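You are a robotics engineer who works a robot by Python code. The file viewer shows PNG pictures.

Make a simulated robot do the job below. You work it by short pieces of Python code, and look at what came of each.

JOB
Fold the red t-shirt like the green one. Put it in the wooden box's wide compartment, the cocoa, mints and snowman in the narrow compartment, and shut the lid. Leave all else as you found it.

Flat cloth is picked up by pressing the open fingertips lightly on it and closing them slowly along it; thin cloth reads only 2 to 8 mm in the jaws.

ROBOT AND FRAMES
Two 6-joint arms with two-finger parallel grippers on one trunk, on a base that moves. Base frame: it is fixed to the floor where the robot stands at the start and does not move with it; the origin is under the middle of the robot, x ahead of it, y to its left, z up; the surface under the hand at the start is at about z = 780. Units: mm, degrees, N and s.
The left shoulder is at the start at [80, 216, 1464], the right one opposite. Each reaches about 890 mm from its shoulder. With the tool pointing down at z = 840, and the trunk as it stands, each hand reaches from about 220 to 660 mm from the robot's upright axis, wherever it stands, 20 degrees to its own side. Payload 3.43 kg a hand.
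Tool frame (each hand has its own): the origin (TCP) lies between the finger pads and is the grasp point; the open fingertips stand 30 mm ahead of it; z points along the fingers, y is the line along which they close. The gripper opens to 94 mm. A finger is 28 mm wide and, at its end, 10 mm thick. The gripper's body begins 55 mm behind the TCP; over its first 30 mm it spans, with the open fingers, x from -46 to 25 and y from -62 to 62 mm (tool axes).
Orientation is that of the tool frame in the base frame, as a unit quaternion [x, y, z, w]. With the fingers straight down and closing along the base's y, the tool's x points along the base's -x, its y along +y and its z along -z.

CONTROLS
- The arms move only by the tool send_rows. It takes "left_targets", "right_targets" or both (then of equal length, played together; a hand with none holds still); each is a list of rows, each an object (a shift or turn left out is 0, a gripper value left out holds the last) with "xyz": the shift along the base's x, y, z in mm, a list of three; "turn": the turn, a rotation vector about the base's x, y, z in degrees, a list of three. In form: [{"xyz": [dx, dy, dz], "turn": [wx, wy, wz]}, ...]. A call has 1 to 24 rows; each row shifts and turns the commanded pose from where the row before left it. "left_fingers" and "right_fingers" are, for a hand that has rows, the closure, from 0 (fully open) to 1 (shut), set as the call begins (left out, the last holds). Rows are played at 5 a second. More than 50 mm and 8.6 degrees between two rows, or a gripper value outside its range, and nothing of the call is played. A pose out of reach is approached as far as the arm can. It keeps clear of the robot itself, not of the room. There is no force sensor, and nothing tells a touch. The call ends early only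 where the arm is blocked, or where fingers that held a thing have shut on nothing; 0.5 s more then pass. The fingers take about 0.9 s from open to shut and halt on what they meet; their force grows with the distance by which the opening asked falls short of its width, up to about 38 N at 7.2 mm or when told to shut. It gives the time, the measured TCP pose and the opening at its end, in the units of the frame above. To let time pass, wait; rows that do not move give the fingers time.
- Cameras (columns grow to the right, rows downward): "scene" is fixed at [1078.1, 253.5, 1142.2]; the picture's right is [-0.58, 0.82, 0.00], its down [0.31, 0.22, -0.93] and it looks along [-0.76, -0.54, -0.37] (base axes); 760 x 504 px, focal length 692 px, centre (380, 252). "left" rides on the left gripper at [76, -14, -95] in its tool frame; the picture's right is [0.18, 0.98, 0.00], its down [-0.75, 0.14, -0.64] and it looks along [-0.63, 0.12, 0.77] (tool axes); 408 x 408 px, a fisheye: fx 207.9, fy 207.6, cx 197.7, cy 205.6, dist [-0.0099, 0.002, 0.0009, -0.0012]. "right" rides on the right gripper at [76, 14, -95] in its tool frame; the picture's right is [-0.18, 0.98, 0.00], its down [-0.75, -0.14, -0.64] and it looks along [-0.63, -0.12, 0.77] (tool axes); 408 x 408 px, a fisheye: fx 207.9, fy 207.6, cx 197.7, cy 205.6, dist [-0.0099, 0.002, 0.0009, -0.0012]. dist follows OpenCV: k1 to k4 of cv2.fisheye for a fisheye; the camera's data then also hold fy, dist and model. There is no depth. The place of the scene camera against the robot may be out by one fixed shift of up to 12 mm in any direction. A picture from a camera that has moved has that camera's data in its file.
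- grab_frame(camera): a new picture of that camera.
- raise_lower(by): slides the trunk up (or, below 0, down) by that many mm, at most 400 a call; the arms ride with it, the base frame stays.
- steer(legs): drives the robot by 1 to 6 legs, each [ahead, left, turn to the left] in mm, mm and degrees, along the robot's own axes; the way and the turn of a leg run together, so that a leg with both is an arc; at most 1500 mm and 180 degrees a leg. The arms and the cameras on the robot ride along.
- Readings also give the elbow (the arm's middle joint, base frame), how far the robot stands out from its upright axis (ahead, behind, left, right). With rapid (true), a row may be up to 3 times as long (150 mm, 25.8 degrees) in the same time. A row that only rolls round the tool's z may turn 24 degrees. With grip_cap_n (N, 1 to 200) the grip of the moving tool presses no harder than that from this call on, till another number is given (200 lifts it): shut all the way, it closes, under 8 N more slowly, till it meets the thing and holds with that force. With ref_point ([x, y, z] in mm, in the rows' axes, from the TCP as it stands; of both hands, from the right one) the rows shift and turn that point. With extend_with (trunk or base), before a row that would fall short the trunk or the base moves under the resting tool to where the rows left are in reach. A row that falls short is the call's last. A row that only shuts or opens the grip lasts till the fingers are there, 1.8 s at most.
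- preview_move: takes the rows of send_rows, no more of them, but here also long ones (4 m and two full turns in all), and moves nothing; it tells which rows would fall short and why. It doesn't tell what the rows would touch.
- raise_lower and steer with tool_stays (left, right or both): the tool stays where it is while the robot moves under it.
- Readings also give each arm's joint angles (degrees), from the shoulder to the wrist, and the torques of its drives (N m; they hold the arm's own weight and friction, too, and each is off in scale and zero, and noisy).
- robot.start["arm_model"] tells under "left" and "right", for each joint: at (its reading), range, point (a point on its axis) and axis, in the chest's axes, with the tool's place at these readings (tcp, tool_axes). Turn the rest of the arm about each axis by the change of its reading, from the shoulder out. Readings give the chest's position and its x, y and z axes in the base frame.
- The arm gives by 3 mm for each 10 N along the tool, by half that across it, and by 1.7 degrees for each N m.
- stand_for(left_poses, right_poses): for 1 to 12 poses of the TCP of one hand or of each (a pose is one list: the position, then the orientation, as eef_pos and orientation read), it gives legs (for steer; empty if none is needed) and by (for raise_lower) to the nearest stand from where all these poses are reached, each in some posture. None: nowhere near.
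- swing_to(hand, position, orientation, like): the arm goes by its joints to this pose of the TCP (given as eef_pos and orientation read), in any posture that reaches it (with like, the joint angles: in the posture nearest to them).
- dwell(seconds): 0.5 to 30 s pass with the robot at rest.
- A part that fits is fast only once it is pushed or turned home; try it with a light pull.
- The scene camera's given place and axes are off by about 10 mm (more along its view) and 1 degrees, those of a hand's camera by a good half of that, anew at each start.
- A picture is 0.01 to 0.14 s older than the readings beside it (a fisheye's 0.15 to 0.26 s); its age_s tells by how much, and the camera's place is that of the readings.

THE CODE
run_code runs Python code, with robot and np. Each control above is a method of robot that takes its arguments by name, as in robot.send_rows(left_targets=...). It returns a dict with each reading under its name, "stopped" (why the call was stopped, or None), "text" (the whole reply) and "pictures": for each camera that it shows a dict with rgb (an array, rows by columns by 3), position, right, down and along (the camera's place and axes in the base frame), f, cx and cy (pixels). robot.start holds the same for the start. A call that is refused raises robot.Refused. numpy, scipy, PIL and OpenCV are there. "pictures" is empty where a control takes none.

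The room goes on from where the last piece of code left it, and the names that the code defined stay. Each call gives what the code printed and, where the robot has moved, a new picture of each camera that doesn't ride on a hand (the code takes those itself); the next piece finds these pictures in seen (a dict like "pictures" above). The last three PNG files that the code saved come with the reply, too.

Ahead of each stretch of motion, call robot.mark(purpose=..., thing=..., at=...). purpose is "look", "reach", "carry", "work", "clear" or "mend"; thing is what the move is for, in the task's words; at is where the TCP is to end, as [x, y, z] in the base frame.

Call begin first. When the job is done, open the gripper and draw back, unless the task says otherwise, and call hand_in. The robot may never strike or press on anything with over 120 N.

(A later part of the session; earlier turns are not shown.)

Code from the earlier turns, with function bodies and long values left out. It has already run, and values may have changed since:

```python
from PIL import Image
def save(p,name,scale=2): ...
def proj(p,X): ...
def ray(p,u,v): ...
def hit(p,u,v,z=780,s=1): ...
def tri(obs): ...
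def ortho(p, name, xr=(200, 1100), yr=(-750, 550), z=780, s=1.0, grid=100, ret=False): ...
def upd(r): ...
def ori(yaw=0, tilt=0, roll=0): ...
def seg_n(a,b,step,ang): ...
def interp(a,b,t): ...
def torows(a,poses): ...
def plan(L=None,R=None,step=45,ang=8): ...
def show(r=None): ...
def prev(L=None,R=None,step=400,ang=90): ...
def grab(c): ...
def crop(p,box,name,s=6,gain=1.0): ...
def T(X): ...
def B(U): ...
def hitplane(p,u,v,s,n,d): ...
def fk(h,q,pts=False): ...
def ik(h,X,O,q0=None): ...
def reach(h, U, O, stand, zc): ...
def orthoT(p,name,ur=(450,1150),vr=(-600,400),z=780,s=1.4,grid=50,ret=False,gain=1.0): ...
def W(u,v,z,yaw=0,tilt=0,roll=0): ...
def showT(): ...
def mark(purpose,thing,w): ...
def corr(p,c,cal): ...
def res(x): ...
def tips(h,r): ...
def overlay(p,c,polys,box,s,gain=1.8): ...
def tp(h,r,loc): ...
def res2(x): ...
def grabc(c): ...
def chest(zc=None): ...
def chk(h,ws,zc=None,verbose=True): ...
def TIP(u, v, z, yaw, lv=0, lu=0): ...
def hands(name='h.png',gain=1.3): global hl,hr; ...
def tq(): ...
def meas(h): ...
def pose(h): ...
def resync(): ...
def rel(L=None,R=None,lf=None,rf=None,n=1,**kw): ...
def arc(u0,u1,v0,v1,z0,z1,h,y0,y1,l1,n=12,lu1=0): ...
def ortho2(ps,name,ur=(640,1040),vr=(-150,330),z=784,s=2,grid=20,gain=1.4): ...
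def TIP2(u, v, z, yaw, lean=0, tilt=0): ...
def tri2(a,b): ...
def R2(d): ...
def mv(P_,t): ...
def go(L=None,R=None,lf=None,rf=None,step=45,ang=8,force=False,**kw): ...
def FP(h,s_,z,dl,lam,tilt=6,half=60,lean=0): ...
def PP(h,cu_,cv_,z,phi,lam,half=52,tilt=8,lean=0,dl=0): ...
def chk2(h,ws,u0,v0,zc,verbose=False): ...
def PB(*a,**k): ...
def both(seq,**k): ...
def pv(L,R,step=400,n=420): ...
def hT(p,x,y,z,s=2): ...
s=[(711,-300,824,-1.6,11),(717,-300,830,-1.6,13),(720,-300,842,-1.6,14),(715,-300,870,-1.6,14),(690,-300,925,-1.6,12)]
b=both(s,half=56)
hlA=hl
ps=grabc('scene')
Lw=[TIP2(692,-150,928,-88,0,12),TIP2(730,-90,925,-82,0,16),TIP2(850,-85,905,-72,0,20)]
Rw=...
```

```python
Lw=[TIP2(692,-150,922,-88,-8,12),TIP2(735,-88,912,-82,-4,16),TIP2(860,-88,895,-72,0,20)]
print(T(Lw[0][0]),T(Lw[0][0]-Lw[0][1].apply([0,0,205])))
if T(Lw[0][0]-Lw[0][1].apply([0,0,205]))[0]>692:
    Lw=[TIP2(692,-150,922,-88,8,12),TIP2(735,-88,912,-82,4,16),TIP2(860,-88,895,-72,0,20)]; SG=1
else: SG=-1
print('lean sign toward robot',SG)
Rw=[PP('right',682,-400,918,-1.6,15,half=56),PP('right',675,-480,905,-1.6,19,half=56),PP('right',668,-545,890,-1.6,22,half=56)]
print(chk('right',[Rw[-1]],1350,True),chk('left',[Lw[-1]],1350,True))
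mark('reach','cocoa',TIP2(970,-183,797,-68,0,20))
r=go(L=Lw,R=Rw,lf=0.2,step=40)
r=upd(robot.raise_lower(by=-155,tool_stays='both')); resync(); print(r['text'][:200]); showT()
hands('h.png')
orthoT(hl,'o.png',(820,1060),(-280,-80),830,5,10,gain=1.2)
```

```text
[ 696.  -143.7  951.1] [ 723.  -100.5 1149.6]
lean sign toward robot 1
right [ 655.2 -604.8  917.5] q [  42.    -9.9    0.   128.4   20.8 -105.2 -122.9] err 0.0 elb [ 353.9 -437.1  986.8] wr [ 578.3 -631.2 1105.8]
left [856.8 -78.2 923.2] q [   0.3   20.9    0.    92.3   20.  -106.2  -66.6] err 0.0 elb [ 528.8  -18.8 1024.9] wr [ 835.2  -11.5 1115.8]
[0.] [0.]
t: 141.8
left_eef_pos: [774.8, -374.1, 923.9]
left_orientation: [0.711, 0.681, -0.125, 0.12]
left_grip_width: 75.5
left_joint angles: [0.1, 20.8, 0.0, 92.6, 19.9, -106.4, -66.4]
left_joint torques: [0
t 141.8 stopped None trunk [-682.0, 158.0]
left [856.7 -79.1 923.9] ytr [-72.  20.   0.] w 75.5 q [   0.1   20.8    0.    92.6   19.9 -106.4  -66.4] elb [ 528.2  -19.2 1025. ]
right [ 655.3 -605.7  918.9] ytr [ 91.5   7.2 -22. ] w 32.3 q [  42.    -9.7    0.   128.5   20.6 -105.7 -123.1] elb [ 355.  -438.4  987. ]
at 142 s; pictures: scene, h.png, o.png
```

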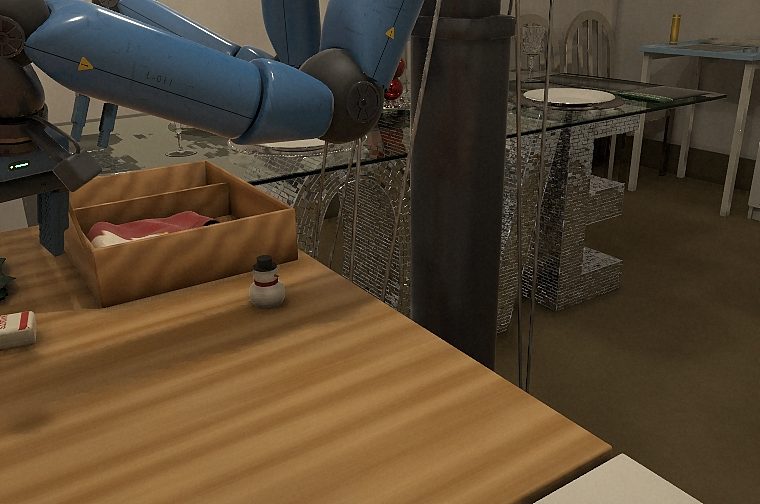

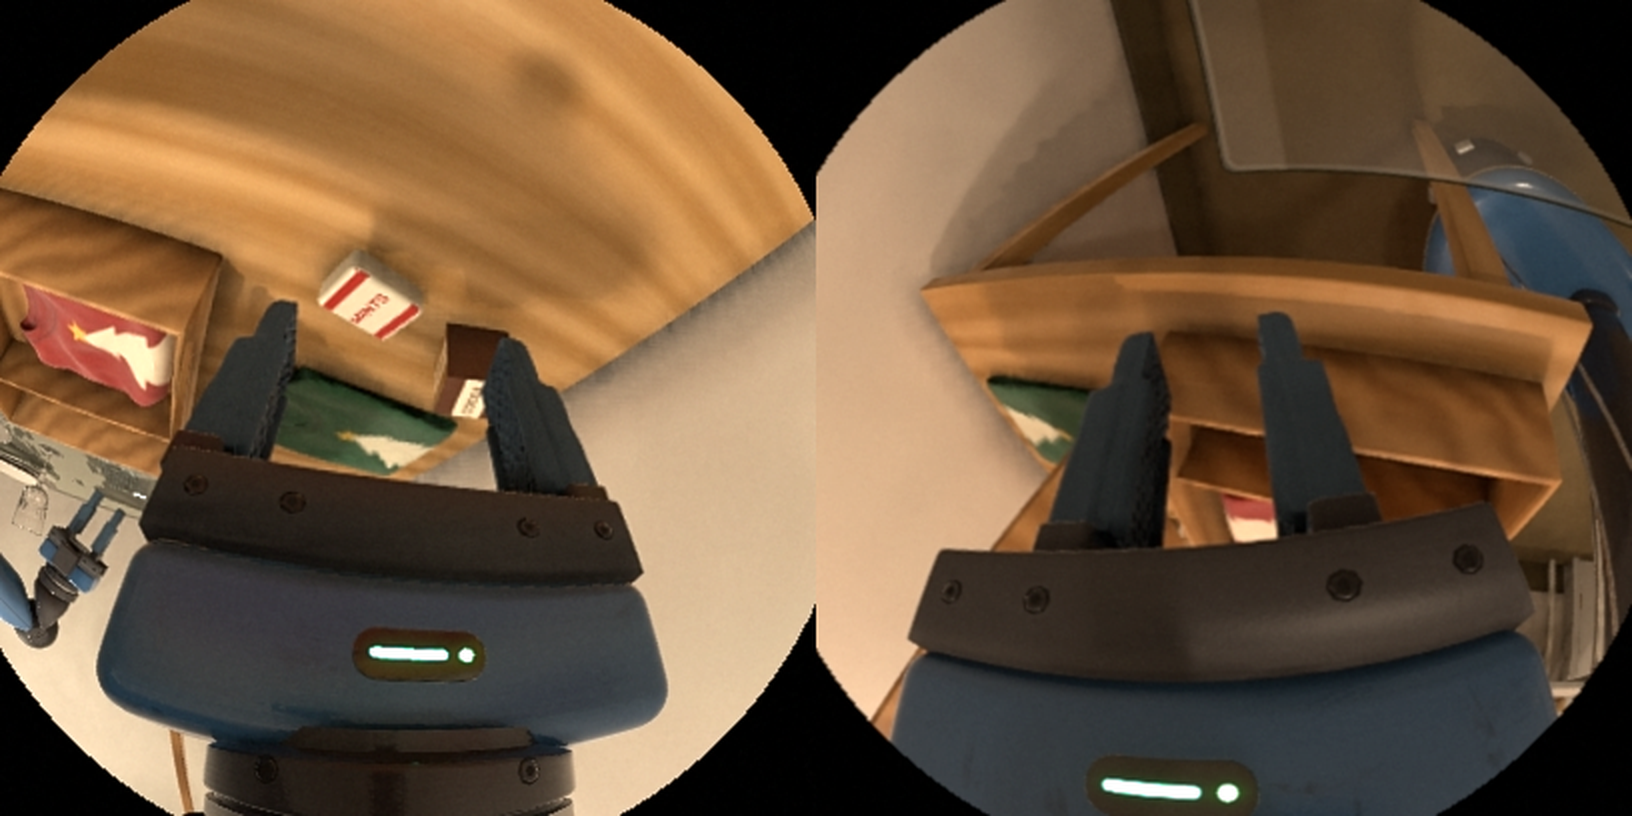

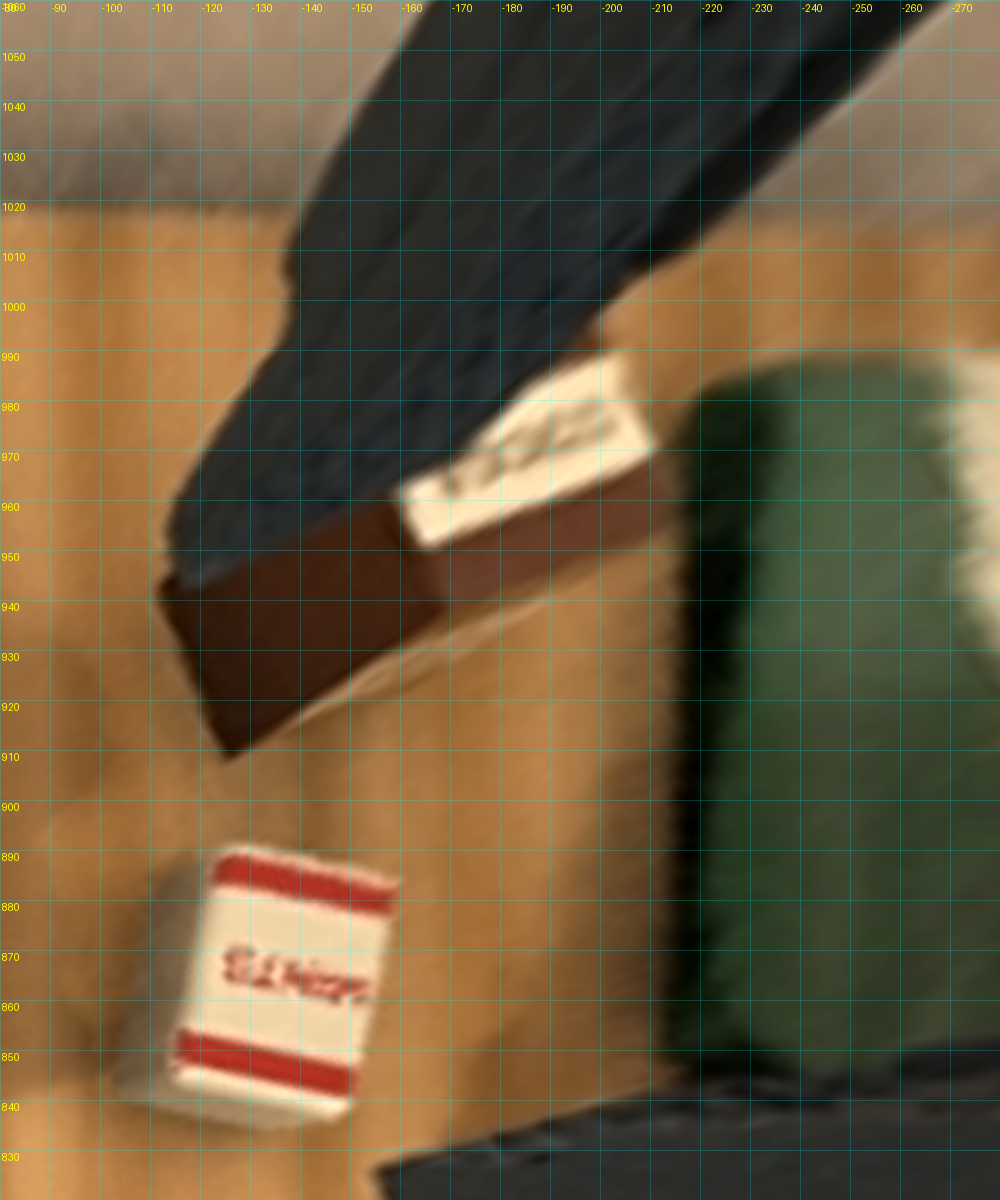

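```python
hlB=hl
ortho2([hlA,hlB],'o.png',(820,930),(-215,-115),801,7,10,1.2)
Lw=[TIP2(935,-135,872,-68,0,20),TIP2(965,-170,850,-68,0,20),TIP2(972,-188,798,-68,0,20)]
print(pv(Lw,None,45))
r=go(L=Lw,step=32)
showT(); hands('h.png')
```

```text
every row is in reach
t 143.8 stopped None trunk [-682.0, 158.0]
left [ 967.6 -178.9  825.6] ytr [-68.  20.  -0.] w 75.5 q [-10.1  44.1   0.   34.8  18.2 -69.3 -64.1] elb [ 640.6  -65.8 1116. ]
right [ 655.3 -605.7  917.9] ytr [ 91.5   7.3 -21.9] w 32.3 q [  42.    -9.7    0.   128.3   20.6 -105.5 -123.1] elb [ 354.7 -437.5  987. ]
at 144 s; pictures: scene, o.png, h.png
```

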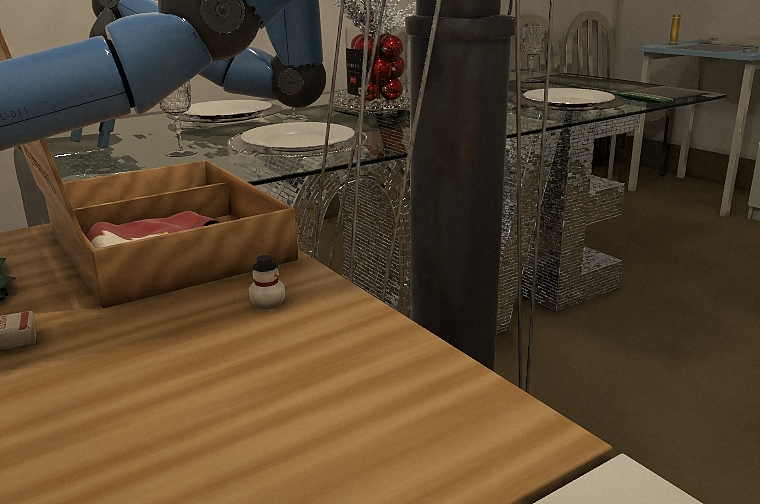

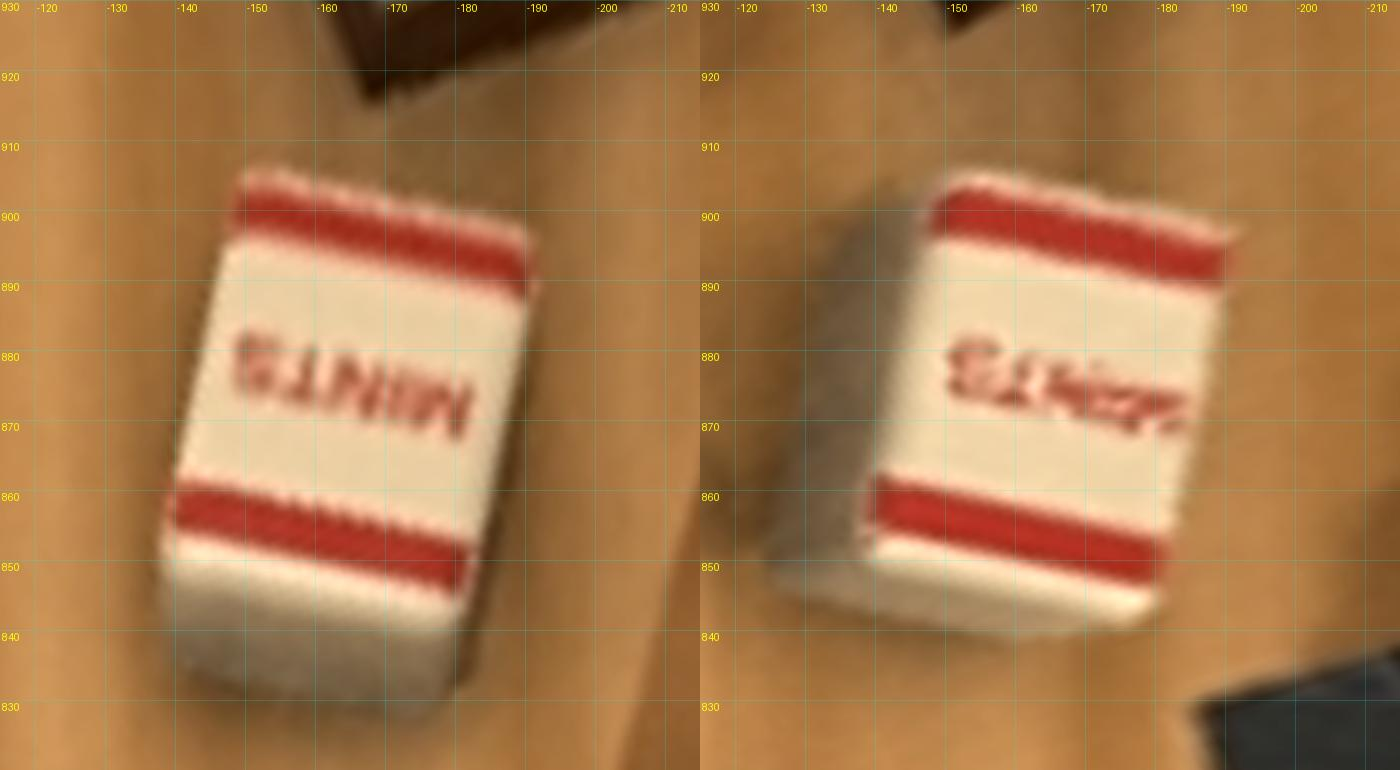

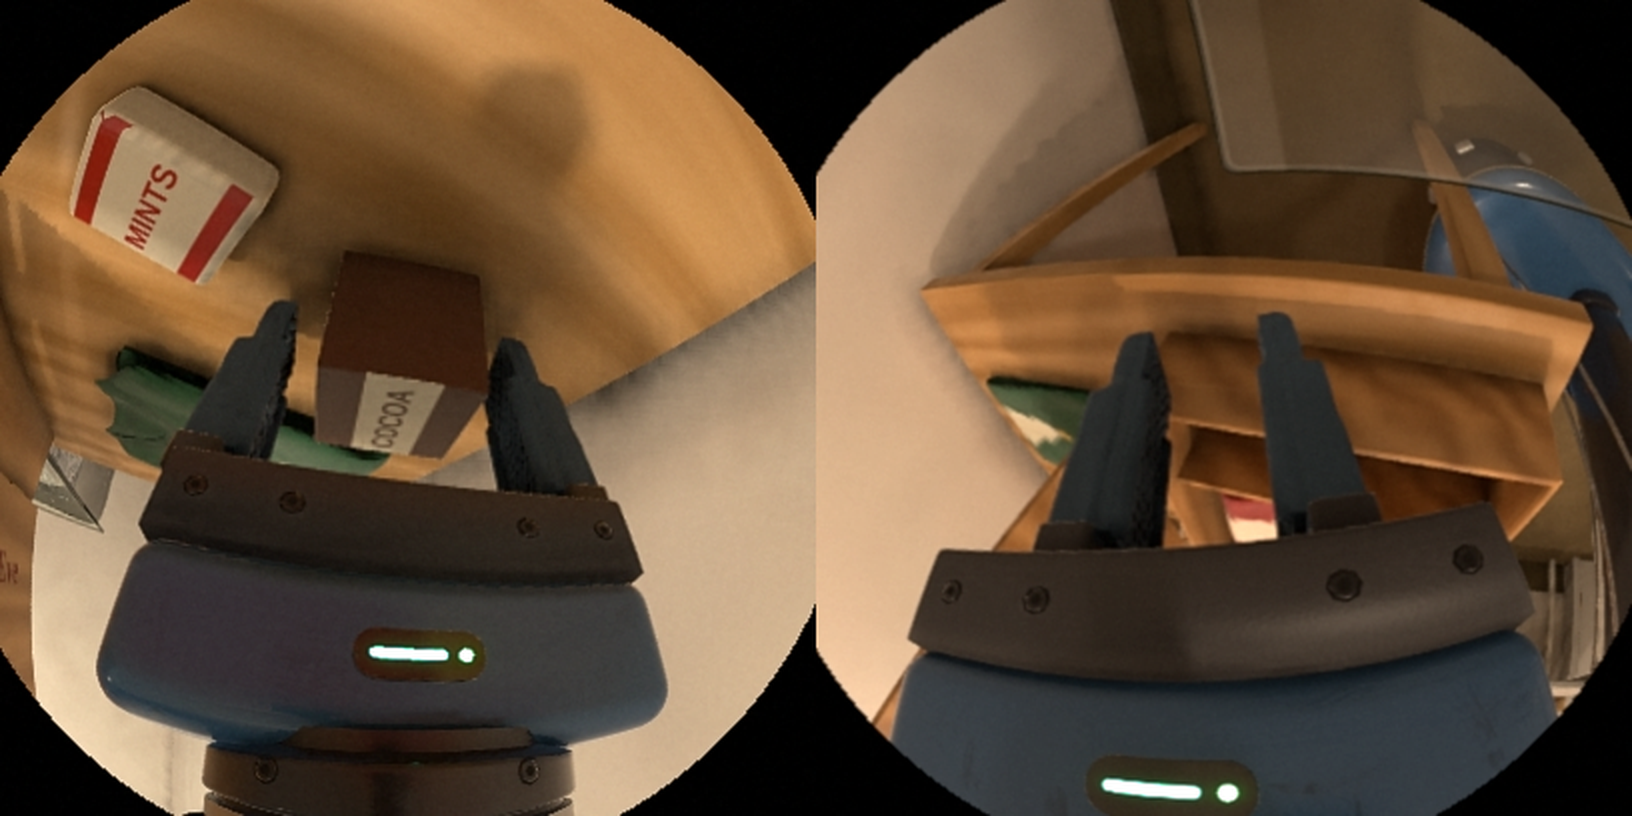

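```python
r=upd(robot.send_rows(left_targets=[{'xyz':[0,0,0]}],left_fingers=1,grip_cap_n=20)); print(r['left_grip_width'],r['stopped'])
hl0=grabc('left')
Lw=[TIP2(969,-180,830,-68,0,20),TIP2(940,-135,868,-70,0,20),TIP2(840,-100,884,-77,2,20),TIP2(745,-108,887,-84,6,20),TIP2(695,-170,887,-89,6,20),TIP2(683,-300,887,-91.6,3,20),TIP2(690,-440,885,-91.6,0,20),TIP2(692,-472,876,-91.6,0,20)]
print(chk('left',Lw,None,True)); print(pv(Lw+[TIP2(692,-472,803,-91.6,0,20)],None,45))
```

```text
53.7 None
left [ 965.2 -170.5  858.2] q [ -9.3  40.6   0.   47.3  17.6 -78.  -62. ] err 0.0 elb [ 626.3  -60.3 1099.7] wr [ 939.  -105.4 1050.8]
left [ 936.5 -125.4  896.2] q [ -4.9  33.3   0.   67.1  18.3 -91.9 -64.2] err 0.0 elb [ 594.3  -38.1 1068.1] wr [ 912.6  -59.4 1088.8]
left [836.7 -90.2 912.2] q [  -1.2   17.1    0.    95.8   19.7 -105.2  -70.1] err 0.0 elb [ 507.1  -23.  1015.3] wr [ 814.   -23.5 1104.6]
left [740.8 -98.2 915. ] q [  -2.5    2.     0.   116.    19.9 -108.   -73.7] err 0.0 elb [414.8 -23.9 989.9] wr [ 712.3  -31.  1106.6]
left [ 691.7 -159.9  915. ] q [ -13.6   -3.5    0.   122.1   18.7 -106.8  -68.1] err 0.0 elb [379.8 -26.  986.8] wr [ 669.2  -90.4 1106.6]
left [ 681.7 -289.7  915.2] q [ -33.7    4.8    0.   112.9   15.9 -103.9  -52.8] err 0.0 elb [421.6 -58.8 992.7] wr [ 673.1 -219.4 1107.5]
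left [ 690.3 -429.7  913.2] q [-46.9  20.3   0.   91.2  14.3 -97.  -42.2] err 0.0 elb [ 477.1 -137.9 1023.8] wr [ 692.4 -359.6 1105.8]
left [ 692.3 -461.7  904.2] q [-49.4  23.9   0.   84.   13.6 -93.  -40.9] err 0.0 elb [ 485.6 -157.7 1034.5] wr [ 694.4 -391.6 1096.8]
[0. 0. 0. 0. 0. 0. 0. 0.]
every row is in reach
at 146 s; pictures: scene
```

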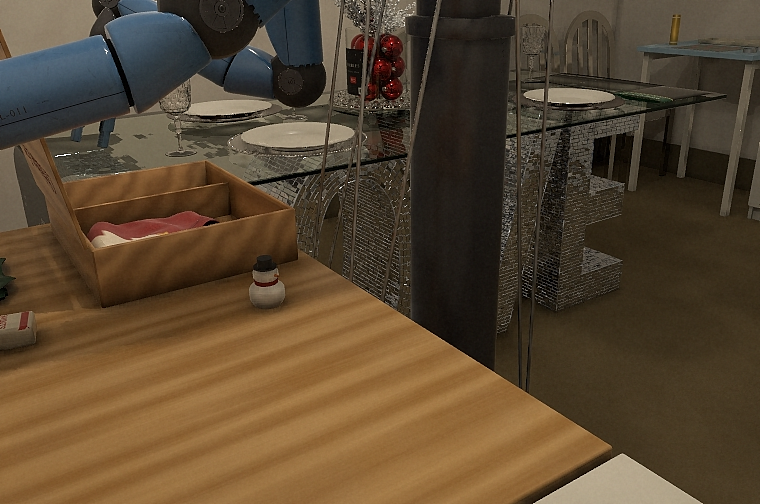

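```python
hl=grabc('left'); crop(hl,(110,100,300,260),'a.png',7,1.5)
print(hl.keys()); print({k:v for k,v in robot.grab_frame(camera='left').items() if 'width' in k})
```

```text
dict_keys(['position', 'right', 'down', 'along', 'f', 'cx', 'cy', 'fy', 'dist', 'model', 'age_s', 'rgb'])
{}
at 146 s; pictures: a.png
```

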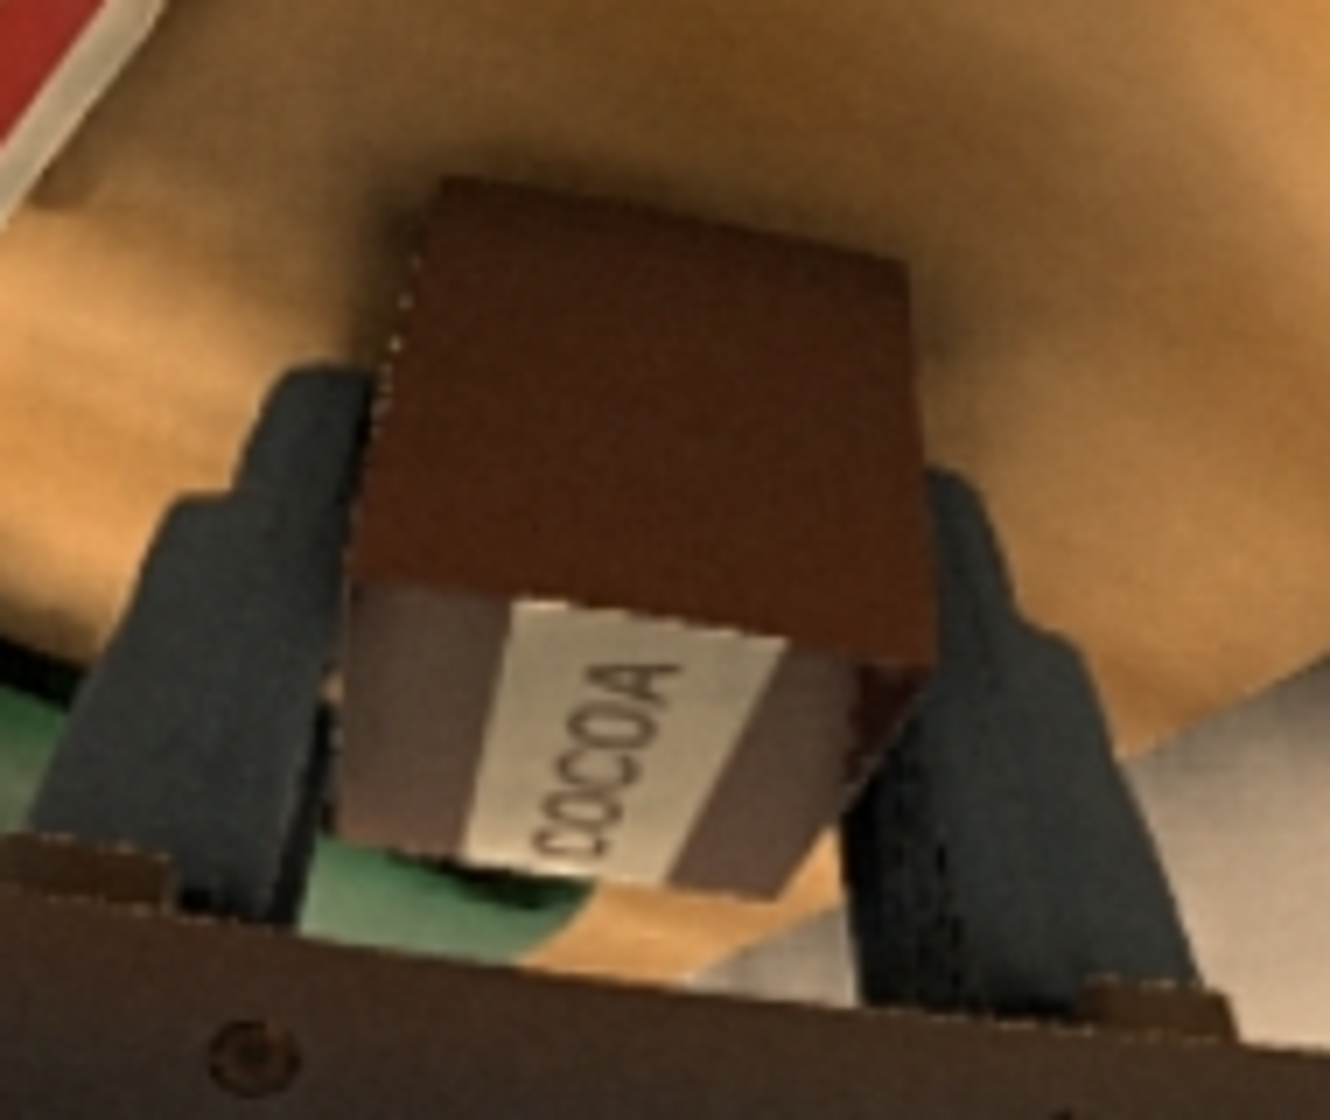

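```python
r=upd(robot.dwell(seconds=0.5)); print(r['left_grip_width'])
assert 44<r['left_grip_width']<55
mark('carry','cocoa',TIP2(692,-472,803,-91.6,0,20))
r=go(L=Lw,step=42)
showT(); hands('h.png')
ortho2([hl],'o.png',(480,800),(-560,-380),845,4,10,1.4)
```

```text
53.4
t 150.6 stopped None trunk [-682.0, 158.0]
left [ 690.9 -462.7  904.3] ytr [-91.8  20.    0.2] w 53.4 q [-49.6  23.8   0.   84.4  13.4 -93.  -40.8] elb [ 484.7 -157.2 1034. ]
right [ 655.4 -606.3  917.6] ytr [ 91.5   7.3 -21.9] w 32.3 q [  42.    -9.7    0.   128.3   20.6 -105.5 -123.1] elb [ 354.7 -437.5  987. ]
at 151 s; pictures: scene, h.png, o.png
```

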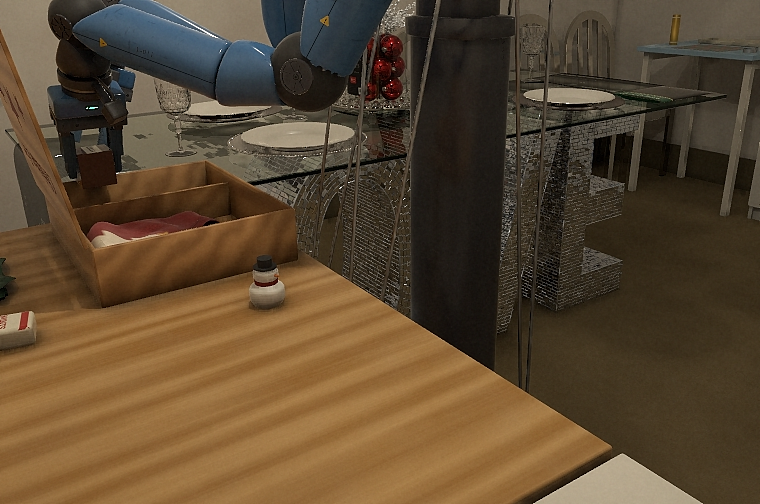

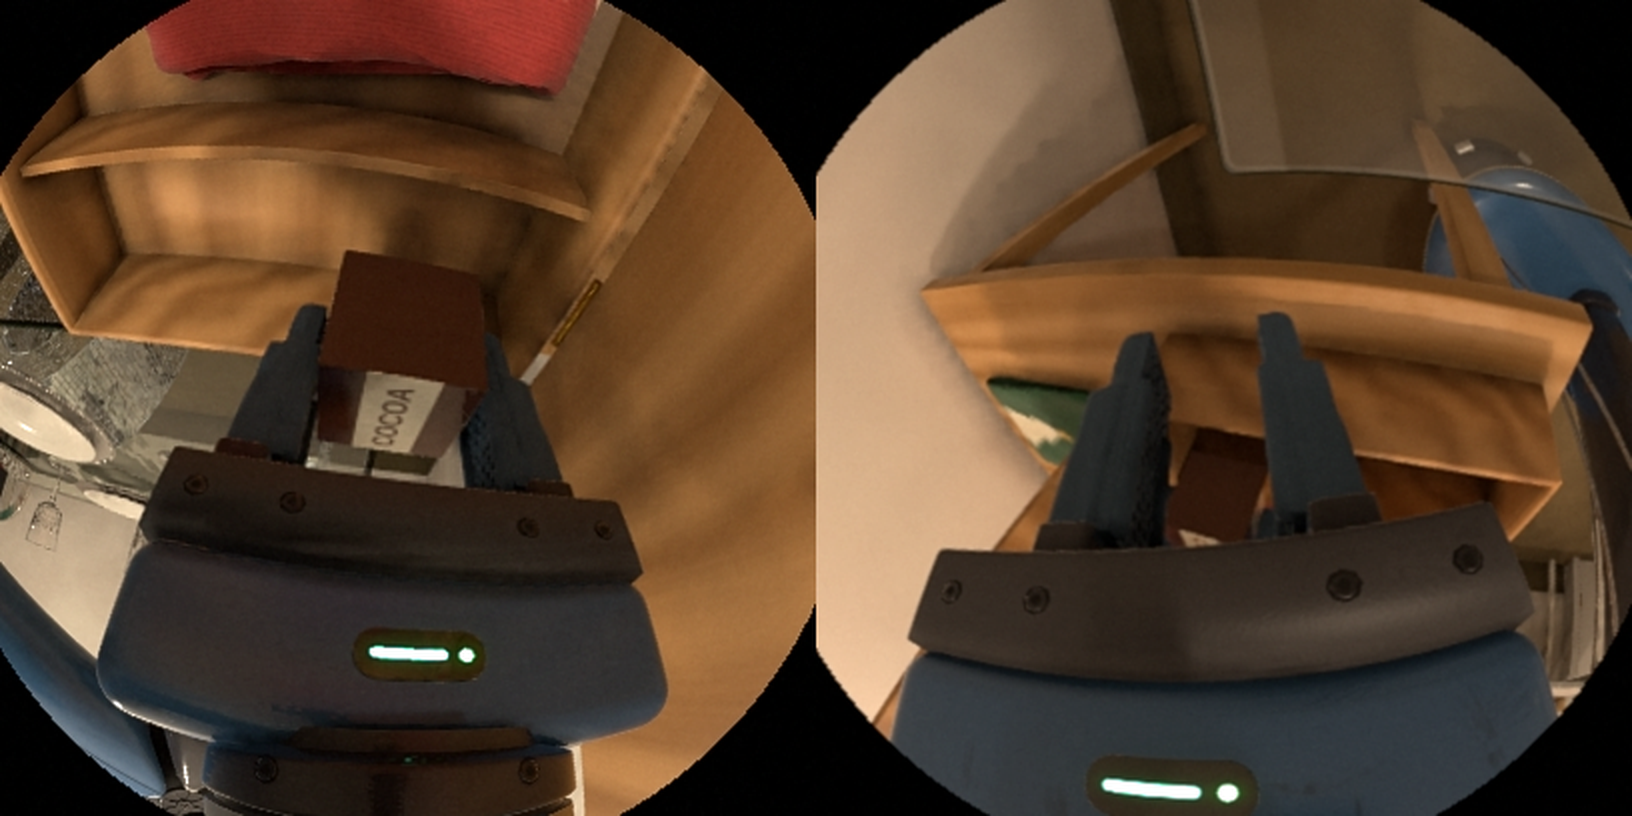

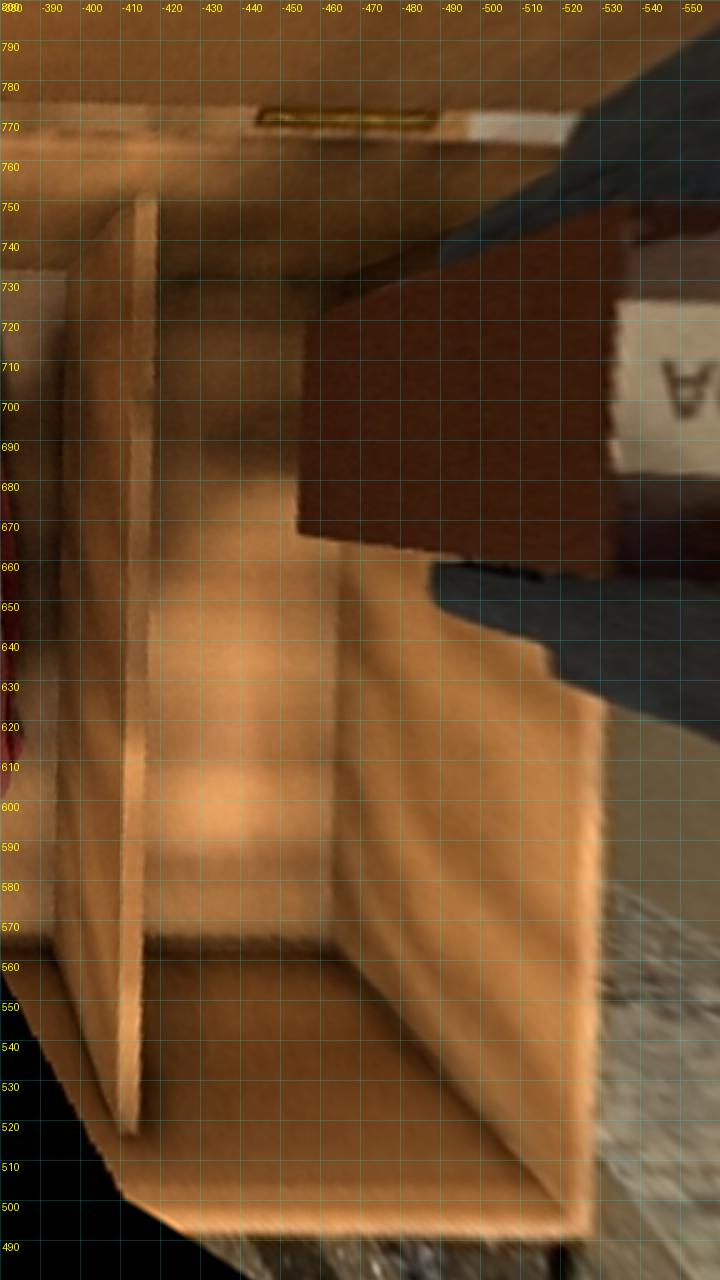

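```python
print(T(hl['position']))
r=go(L=[TIP2(692,-474,830,-91.6,0,20),TIP2(692,-474,813,-91.6,0,20),TIP2(692,-474,805,-91.6,0,20)],step=25)
showT(); hlC=grabc('left')
mark('clear','cocoa',TIP2(688,-460,875,-91.6,0,20))
r=upd(robot.send_rows(left_targets=[{'xyz':[0,0,0]}],left_fingers=0.3)); print(r['left_grip_width'])
hl=grabc('left')
Image.fromarray(np.clip(np.hstack([hlC['rgb'],hl['rgb']])*1.4,0,255).astype(np.uint8)).resize((1632,816),Image.LANCZOS).save('h.png')
```

```text
[ 679.7 -352.2  975.3]
t 151.9 stopped None trunk [-682.0, 158.0]
left [ 690.9 -463.7  832.8] ytr [-91.8  20.    0.2] w 53.4 q [-49.7  22.8   0.   72.9  13.5 -81.  -43.6] elb [ 480.5 -154.5 1031. ]
right [ 655.3 -605.8  917.8] ytr [ 91.5   7.3 -21.9] w 32.3 q [  42.    -9.7    0.   128.3   20.6 -105.5 -123.1] elb [ 354.7 -437.5  987. ]
65.6
at 153 s; pictures: scene, h.png
```

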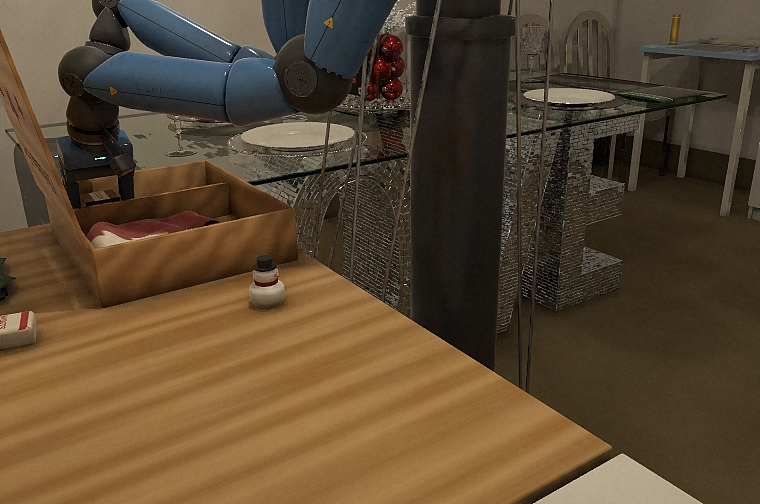

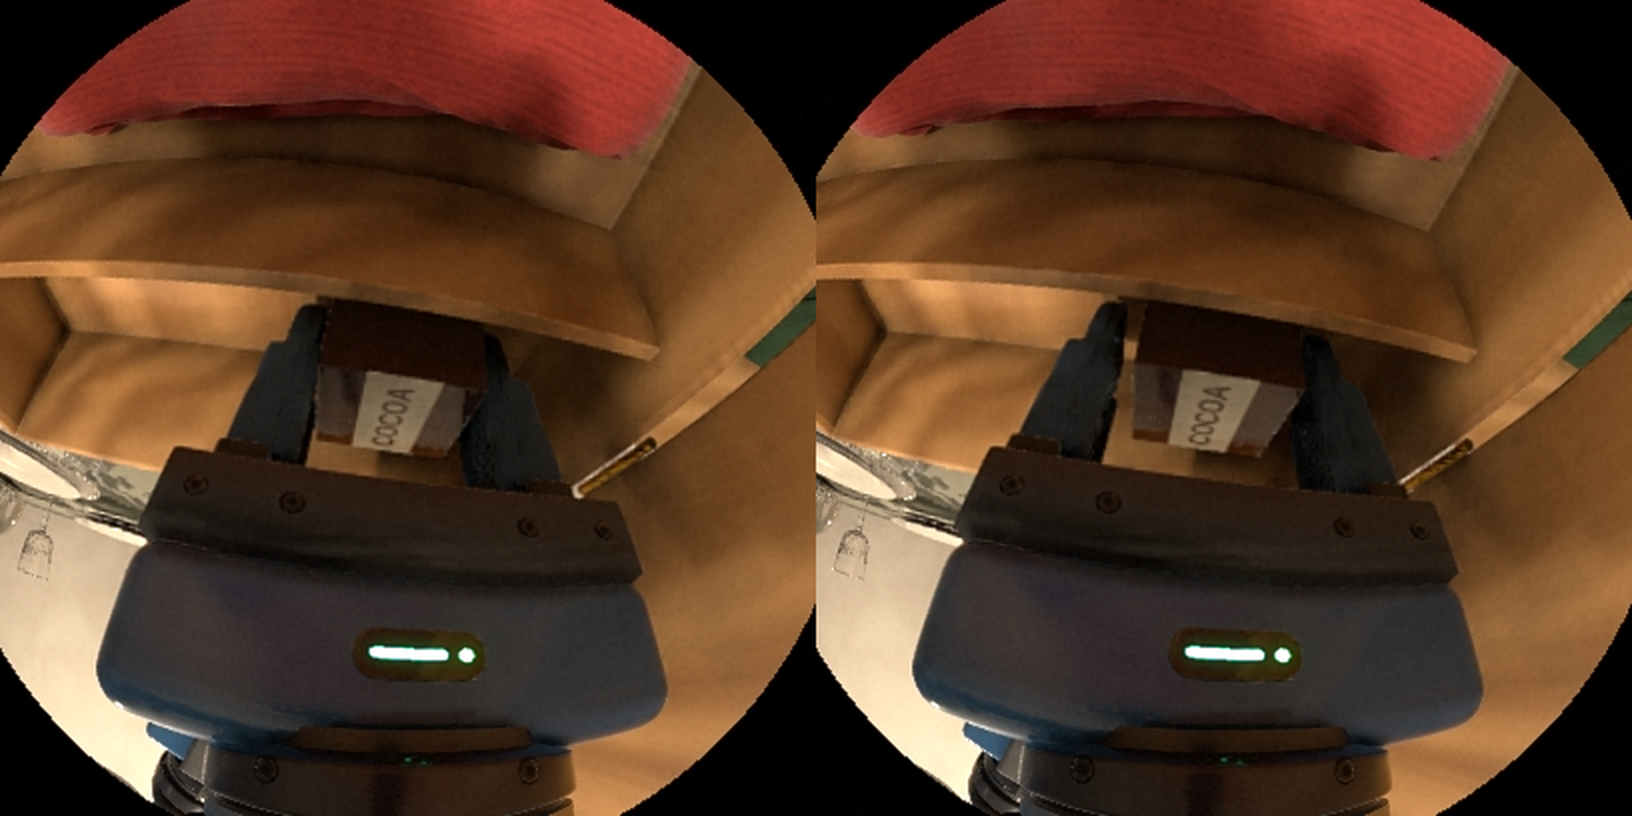

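```python
Lw=[TIP2(690,-462,858,-91.6,0,20),TIP2(684,-400,878,-91.6,1,20),TIP2(683,-300,878,-91.6,3,20),TIP2(695,-170,874,-93,6,20),TIP2(750,-108,862,-96,6,20),TIP2(850,-115,848,-101,1,20),TIP2(877,-152,826,-102,0,20)]
print(pv(Lw+[TIP2(873.5,-166.5,787,-102,0,20)],None,45))
mark('reach','mints',TIP2(873.5,-166.5,787,-102,0,20))
r=go(L=Lw,lf=0.17,step=45)
showT(); hands('h.png')
ortho2([hl],'o.png',(800,950),(-235,-95),801,6,10,1.4)
```

```text
every row is in reach
t 156.4 stopped None trunk [-682.0, 158.0]
left [ 878.5 -142.5  854.1] ytr [-102.1   20.2   -0. ] w 78.5 q [ -6.6  29.4   0.   66.2  20.2 -97.4 -94.3] elb [ 574.3  -42.6 1053. ]
right [ 655.7 -605.9  917.5] ytr [ 91.5   7.3 -21.9] w 32.3 q [  42.    -9.7    0.   128.3   20.6 -105.5 -123.1] elb [ 354.7 -437.5  987. ]
at 156 s; pictures: scene, h.png, o.png
```

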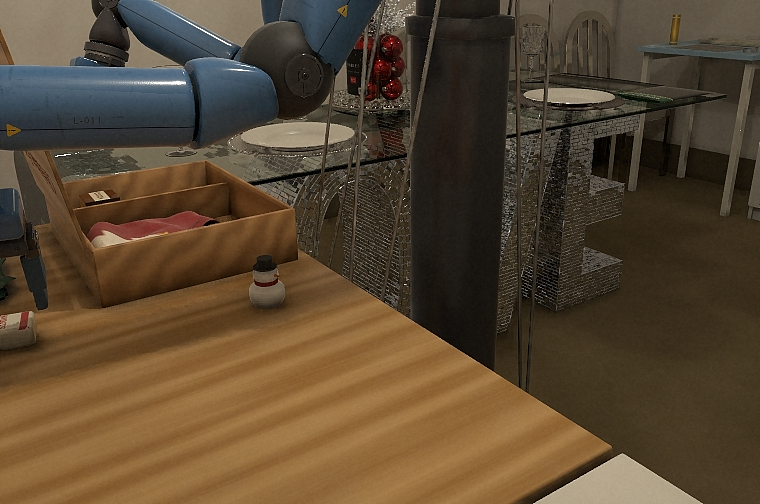

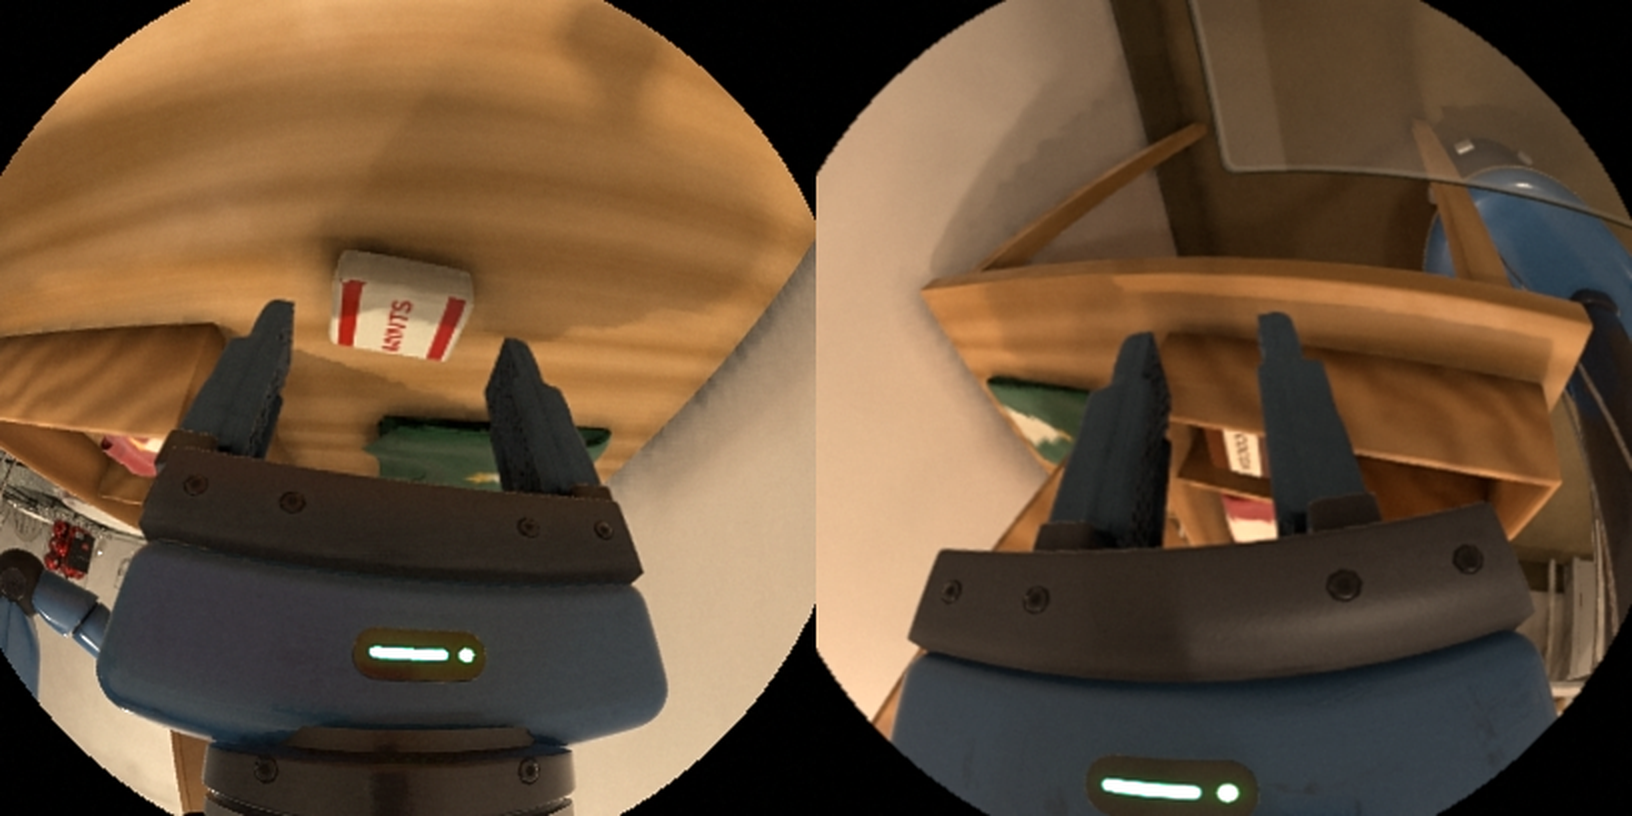

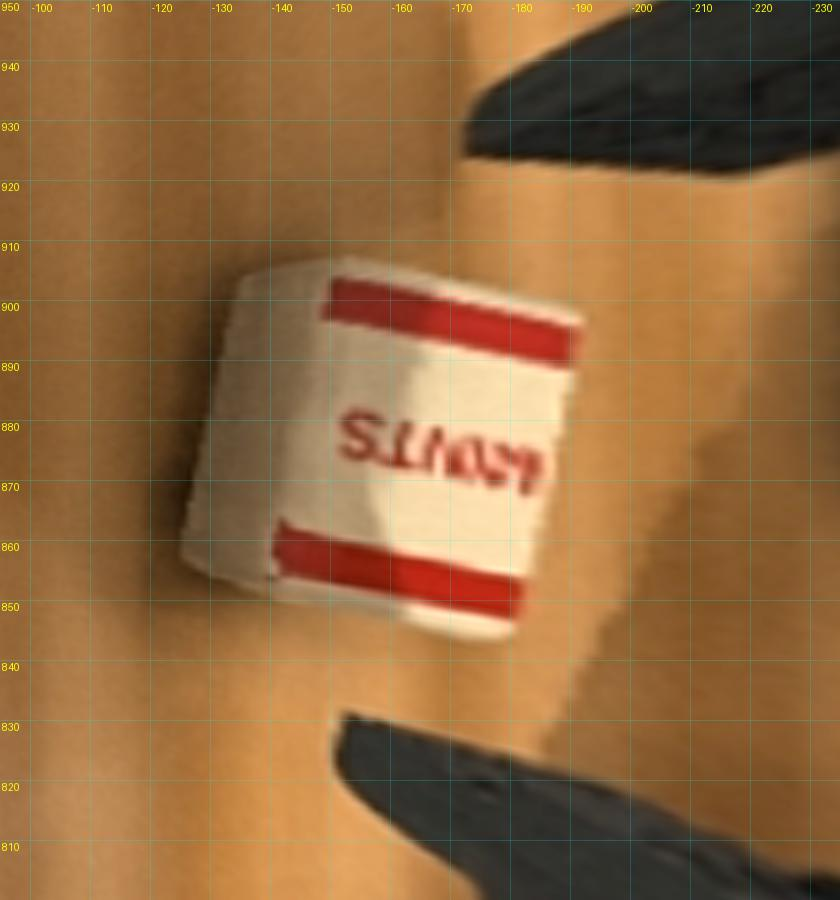

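```python
r=go(L=[TIP2(875,-164,797,-102,0,20),TIP2(874.5,-166.5,787.5,-102,0,20)],step=32)
r=upd(robot.send_rows(left_targets=[{'xyz':[0,0,0]}],left_fingers=1,grip_cap_n=20)); print(r['left_grip_width'],r['stopped'])
showT(); hands('h.png')
Lw=[TIP2(876,-155,815,-102,0,20),TIP2(850,-115,850,-100,1,20),TIP2(755,-106,872,-96,6,20),TIP2(695,-170,877,-93,6,20),TIP2(660,-310,877,-91.6,2,20),TIP2(618,-430,872,-91.6,0,20),TIP2(606,-466,852,-91.6,0,20)]
print(chk('left',Lw,None,True)); print(pv(Lw+[TIP2(606,-468,795,-91.6,0,20)],None,45))
```

```text
59.2 None
t 159.0 stopped None trunk [-682.0, 158.0]
left [ 876.1 -156.1  815.5] ytr [-102.1   20.2    0.1] w 59.2 q [ -8.   29.9   0.   58.4  20.1 -90.  -95.4] elb [ 576.4  -48.2 1055. ]
right [ 655.3 -605.8  917.8] ytr [ 91.5   7.3 -21.9] w 32.3 q [  42.    -9.7    0.   128.3   20.6 -105.5 -123.1] elb [ 354.7 -437.5  987. ]
left [ 878.1 -145.   843.2] q [ -6.9  29.6   0.   63.8  20.  -95.3 -94.7] err 0.0 elb [ 575.3  -44.  1053.9] wr [ 892.9  -76.3 1035.7]
left [ 851.3 -104.8  878.2] q [  -2.5   23.3    0.    80.1   20.6 -104.6  -93.4] err 0.0 elb [ 542.7  -27.1 1032.7] wr [ 860.1  -35.  1070.7]
left [752.9 -95.5 900. ] q [  -1.3    5.2    0.   109.4   21.7 -109.   -86.7] err 0.0 elb [434.9 -22.9 993.2] wr [ 739.1  -23.8 1091.6]
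left [ 692.4 -159.6  905. ] q [ -13.1   -3.3    0.   120.    19.4 -106.3  -72.7] err 0.0 elb [381.1 -26.1 986.8] wr [ 674.8  -88.8 1096.6]
left [ 659.2 -299.7  905.2] q [ -36.7    2.7    0.   113.5   15.7 -102.6  -50.4] err 0.0 elb [409.2 -54.2 990.5] wr [ 654.2 -229.4 1097.7]
left [ 618.3 -419.7  900.2] q [-53.1  11.4   0.  101.6  12.7 -97.1 -36.2] err 0.0 elb [ 431.6 -107.8 1002.8] wr [ 620.4 -349.6 1092.8]
left [ 606.3 -455.7  880.2] q [-57.3  14.    0.   94.3  11.5 -91.8 -33.4] err 0.0 elb [ 434.1 -125.5 1008.1] wr [ 608.4 -385.6 1072.8]
[0. 0. 0. 0. 0. 0. 0.]
left hand would fall short: row 16, 18 (row 16: the arm would meet the robot's body; short by 5.0 mm and 0.0 degrees; no clear posture reaches the last pose from here; it does with the base -71.0 mm ahead and 71.0 to the left; it does with the tool turned by [5.0, 13.0, -5.0] degrees about the base axes; with extend_with the robot looks for a place from which the rows are in reach)
at 159 s; pictures: scene, h.png
```

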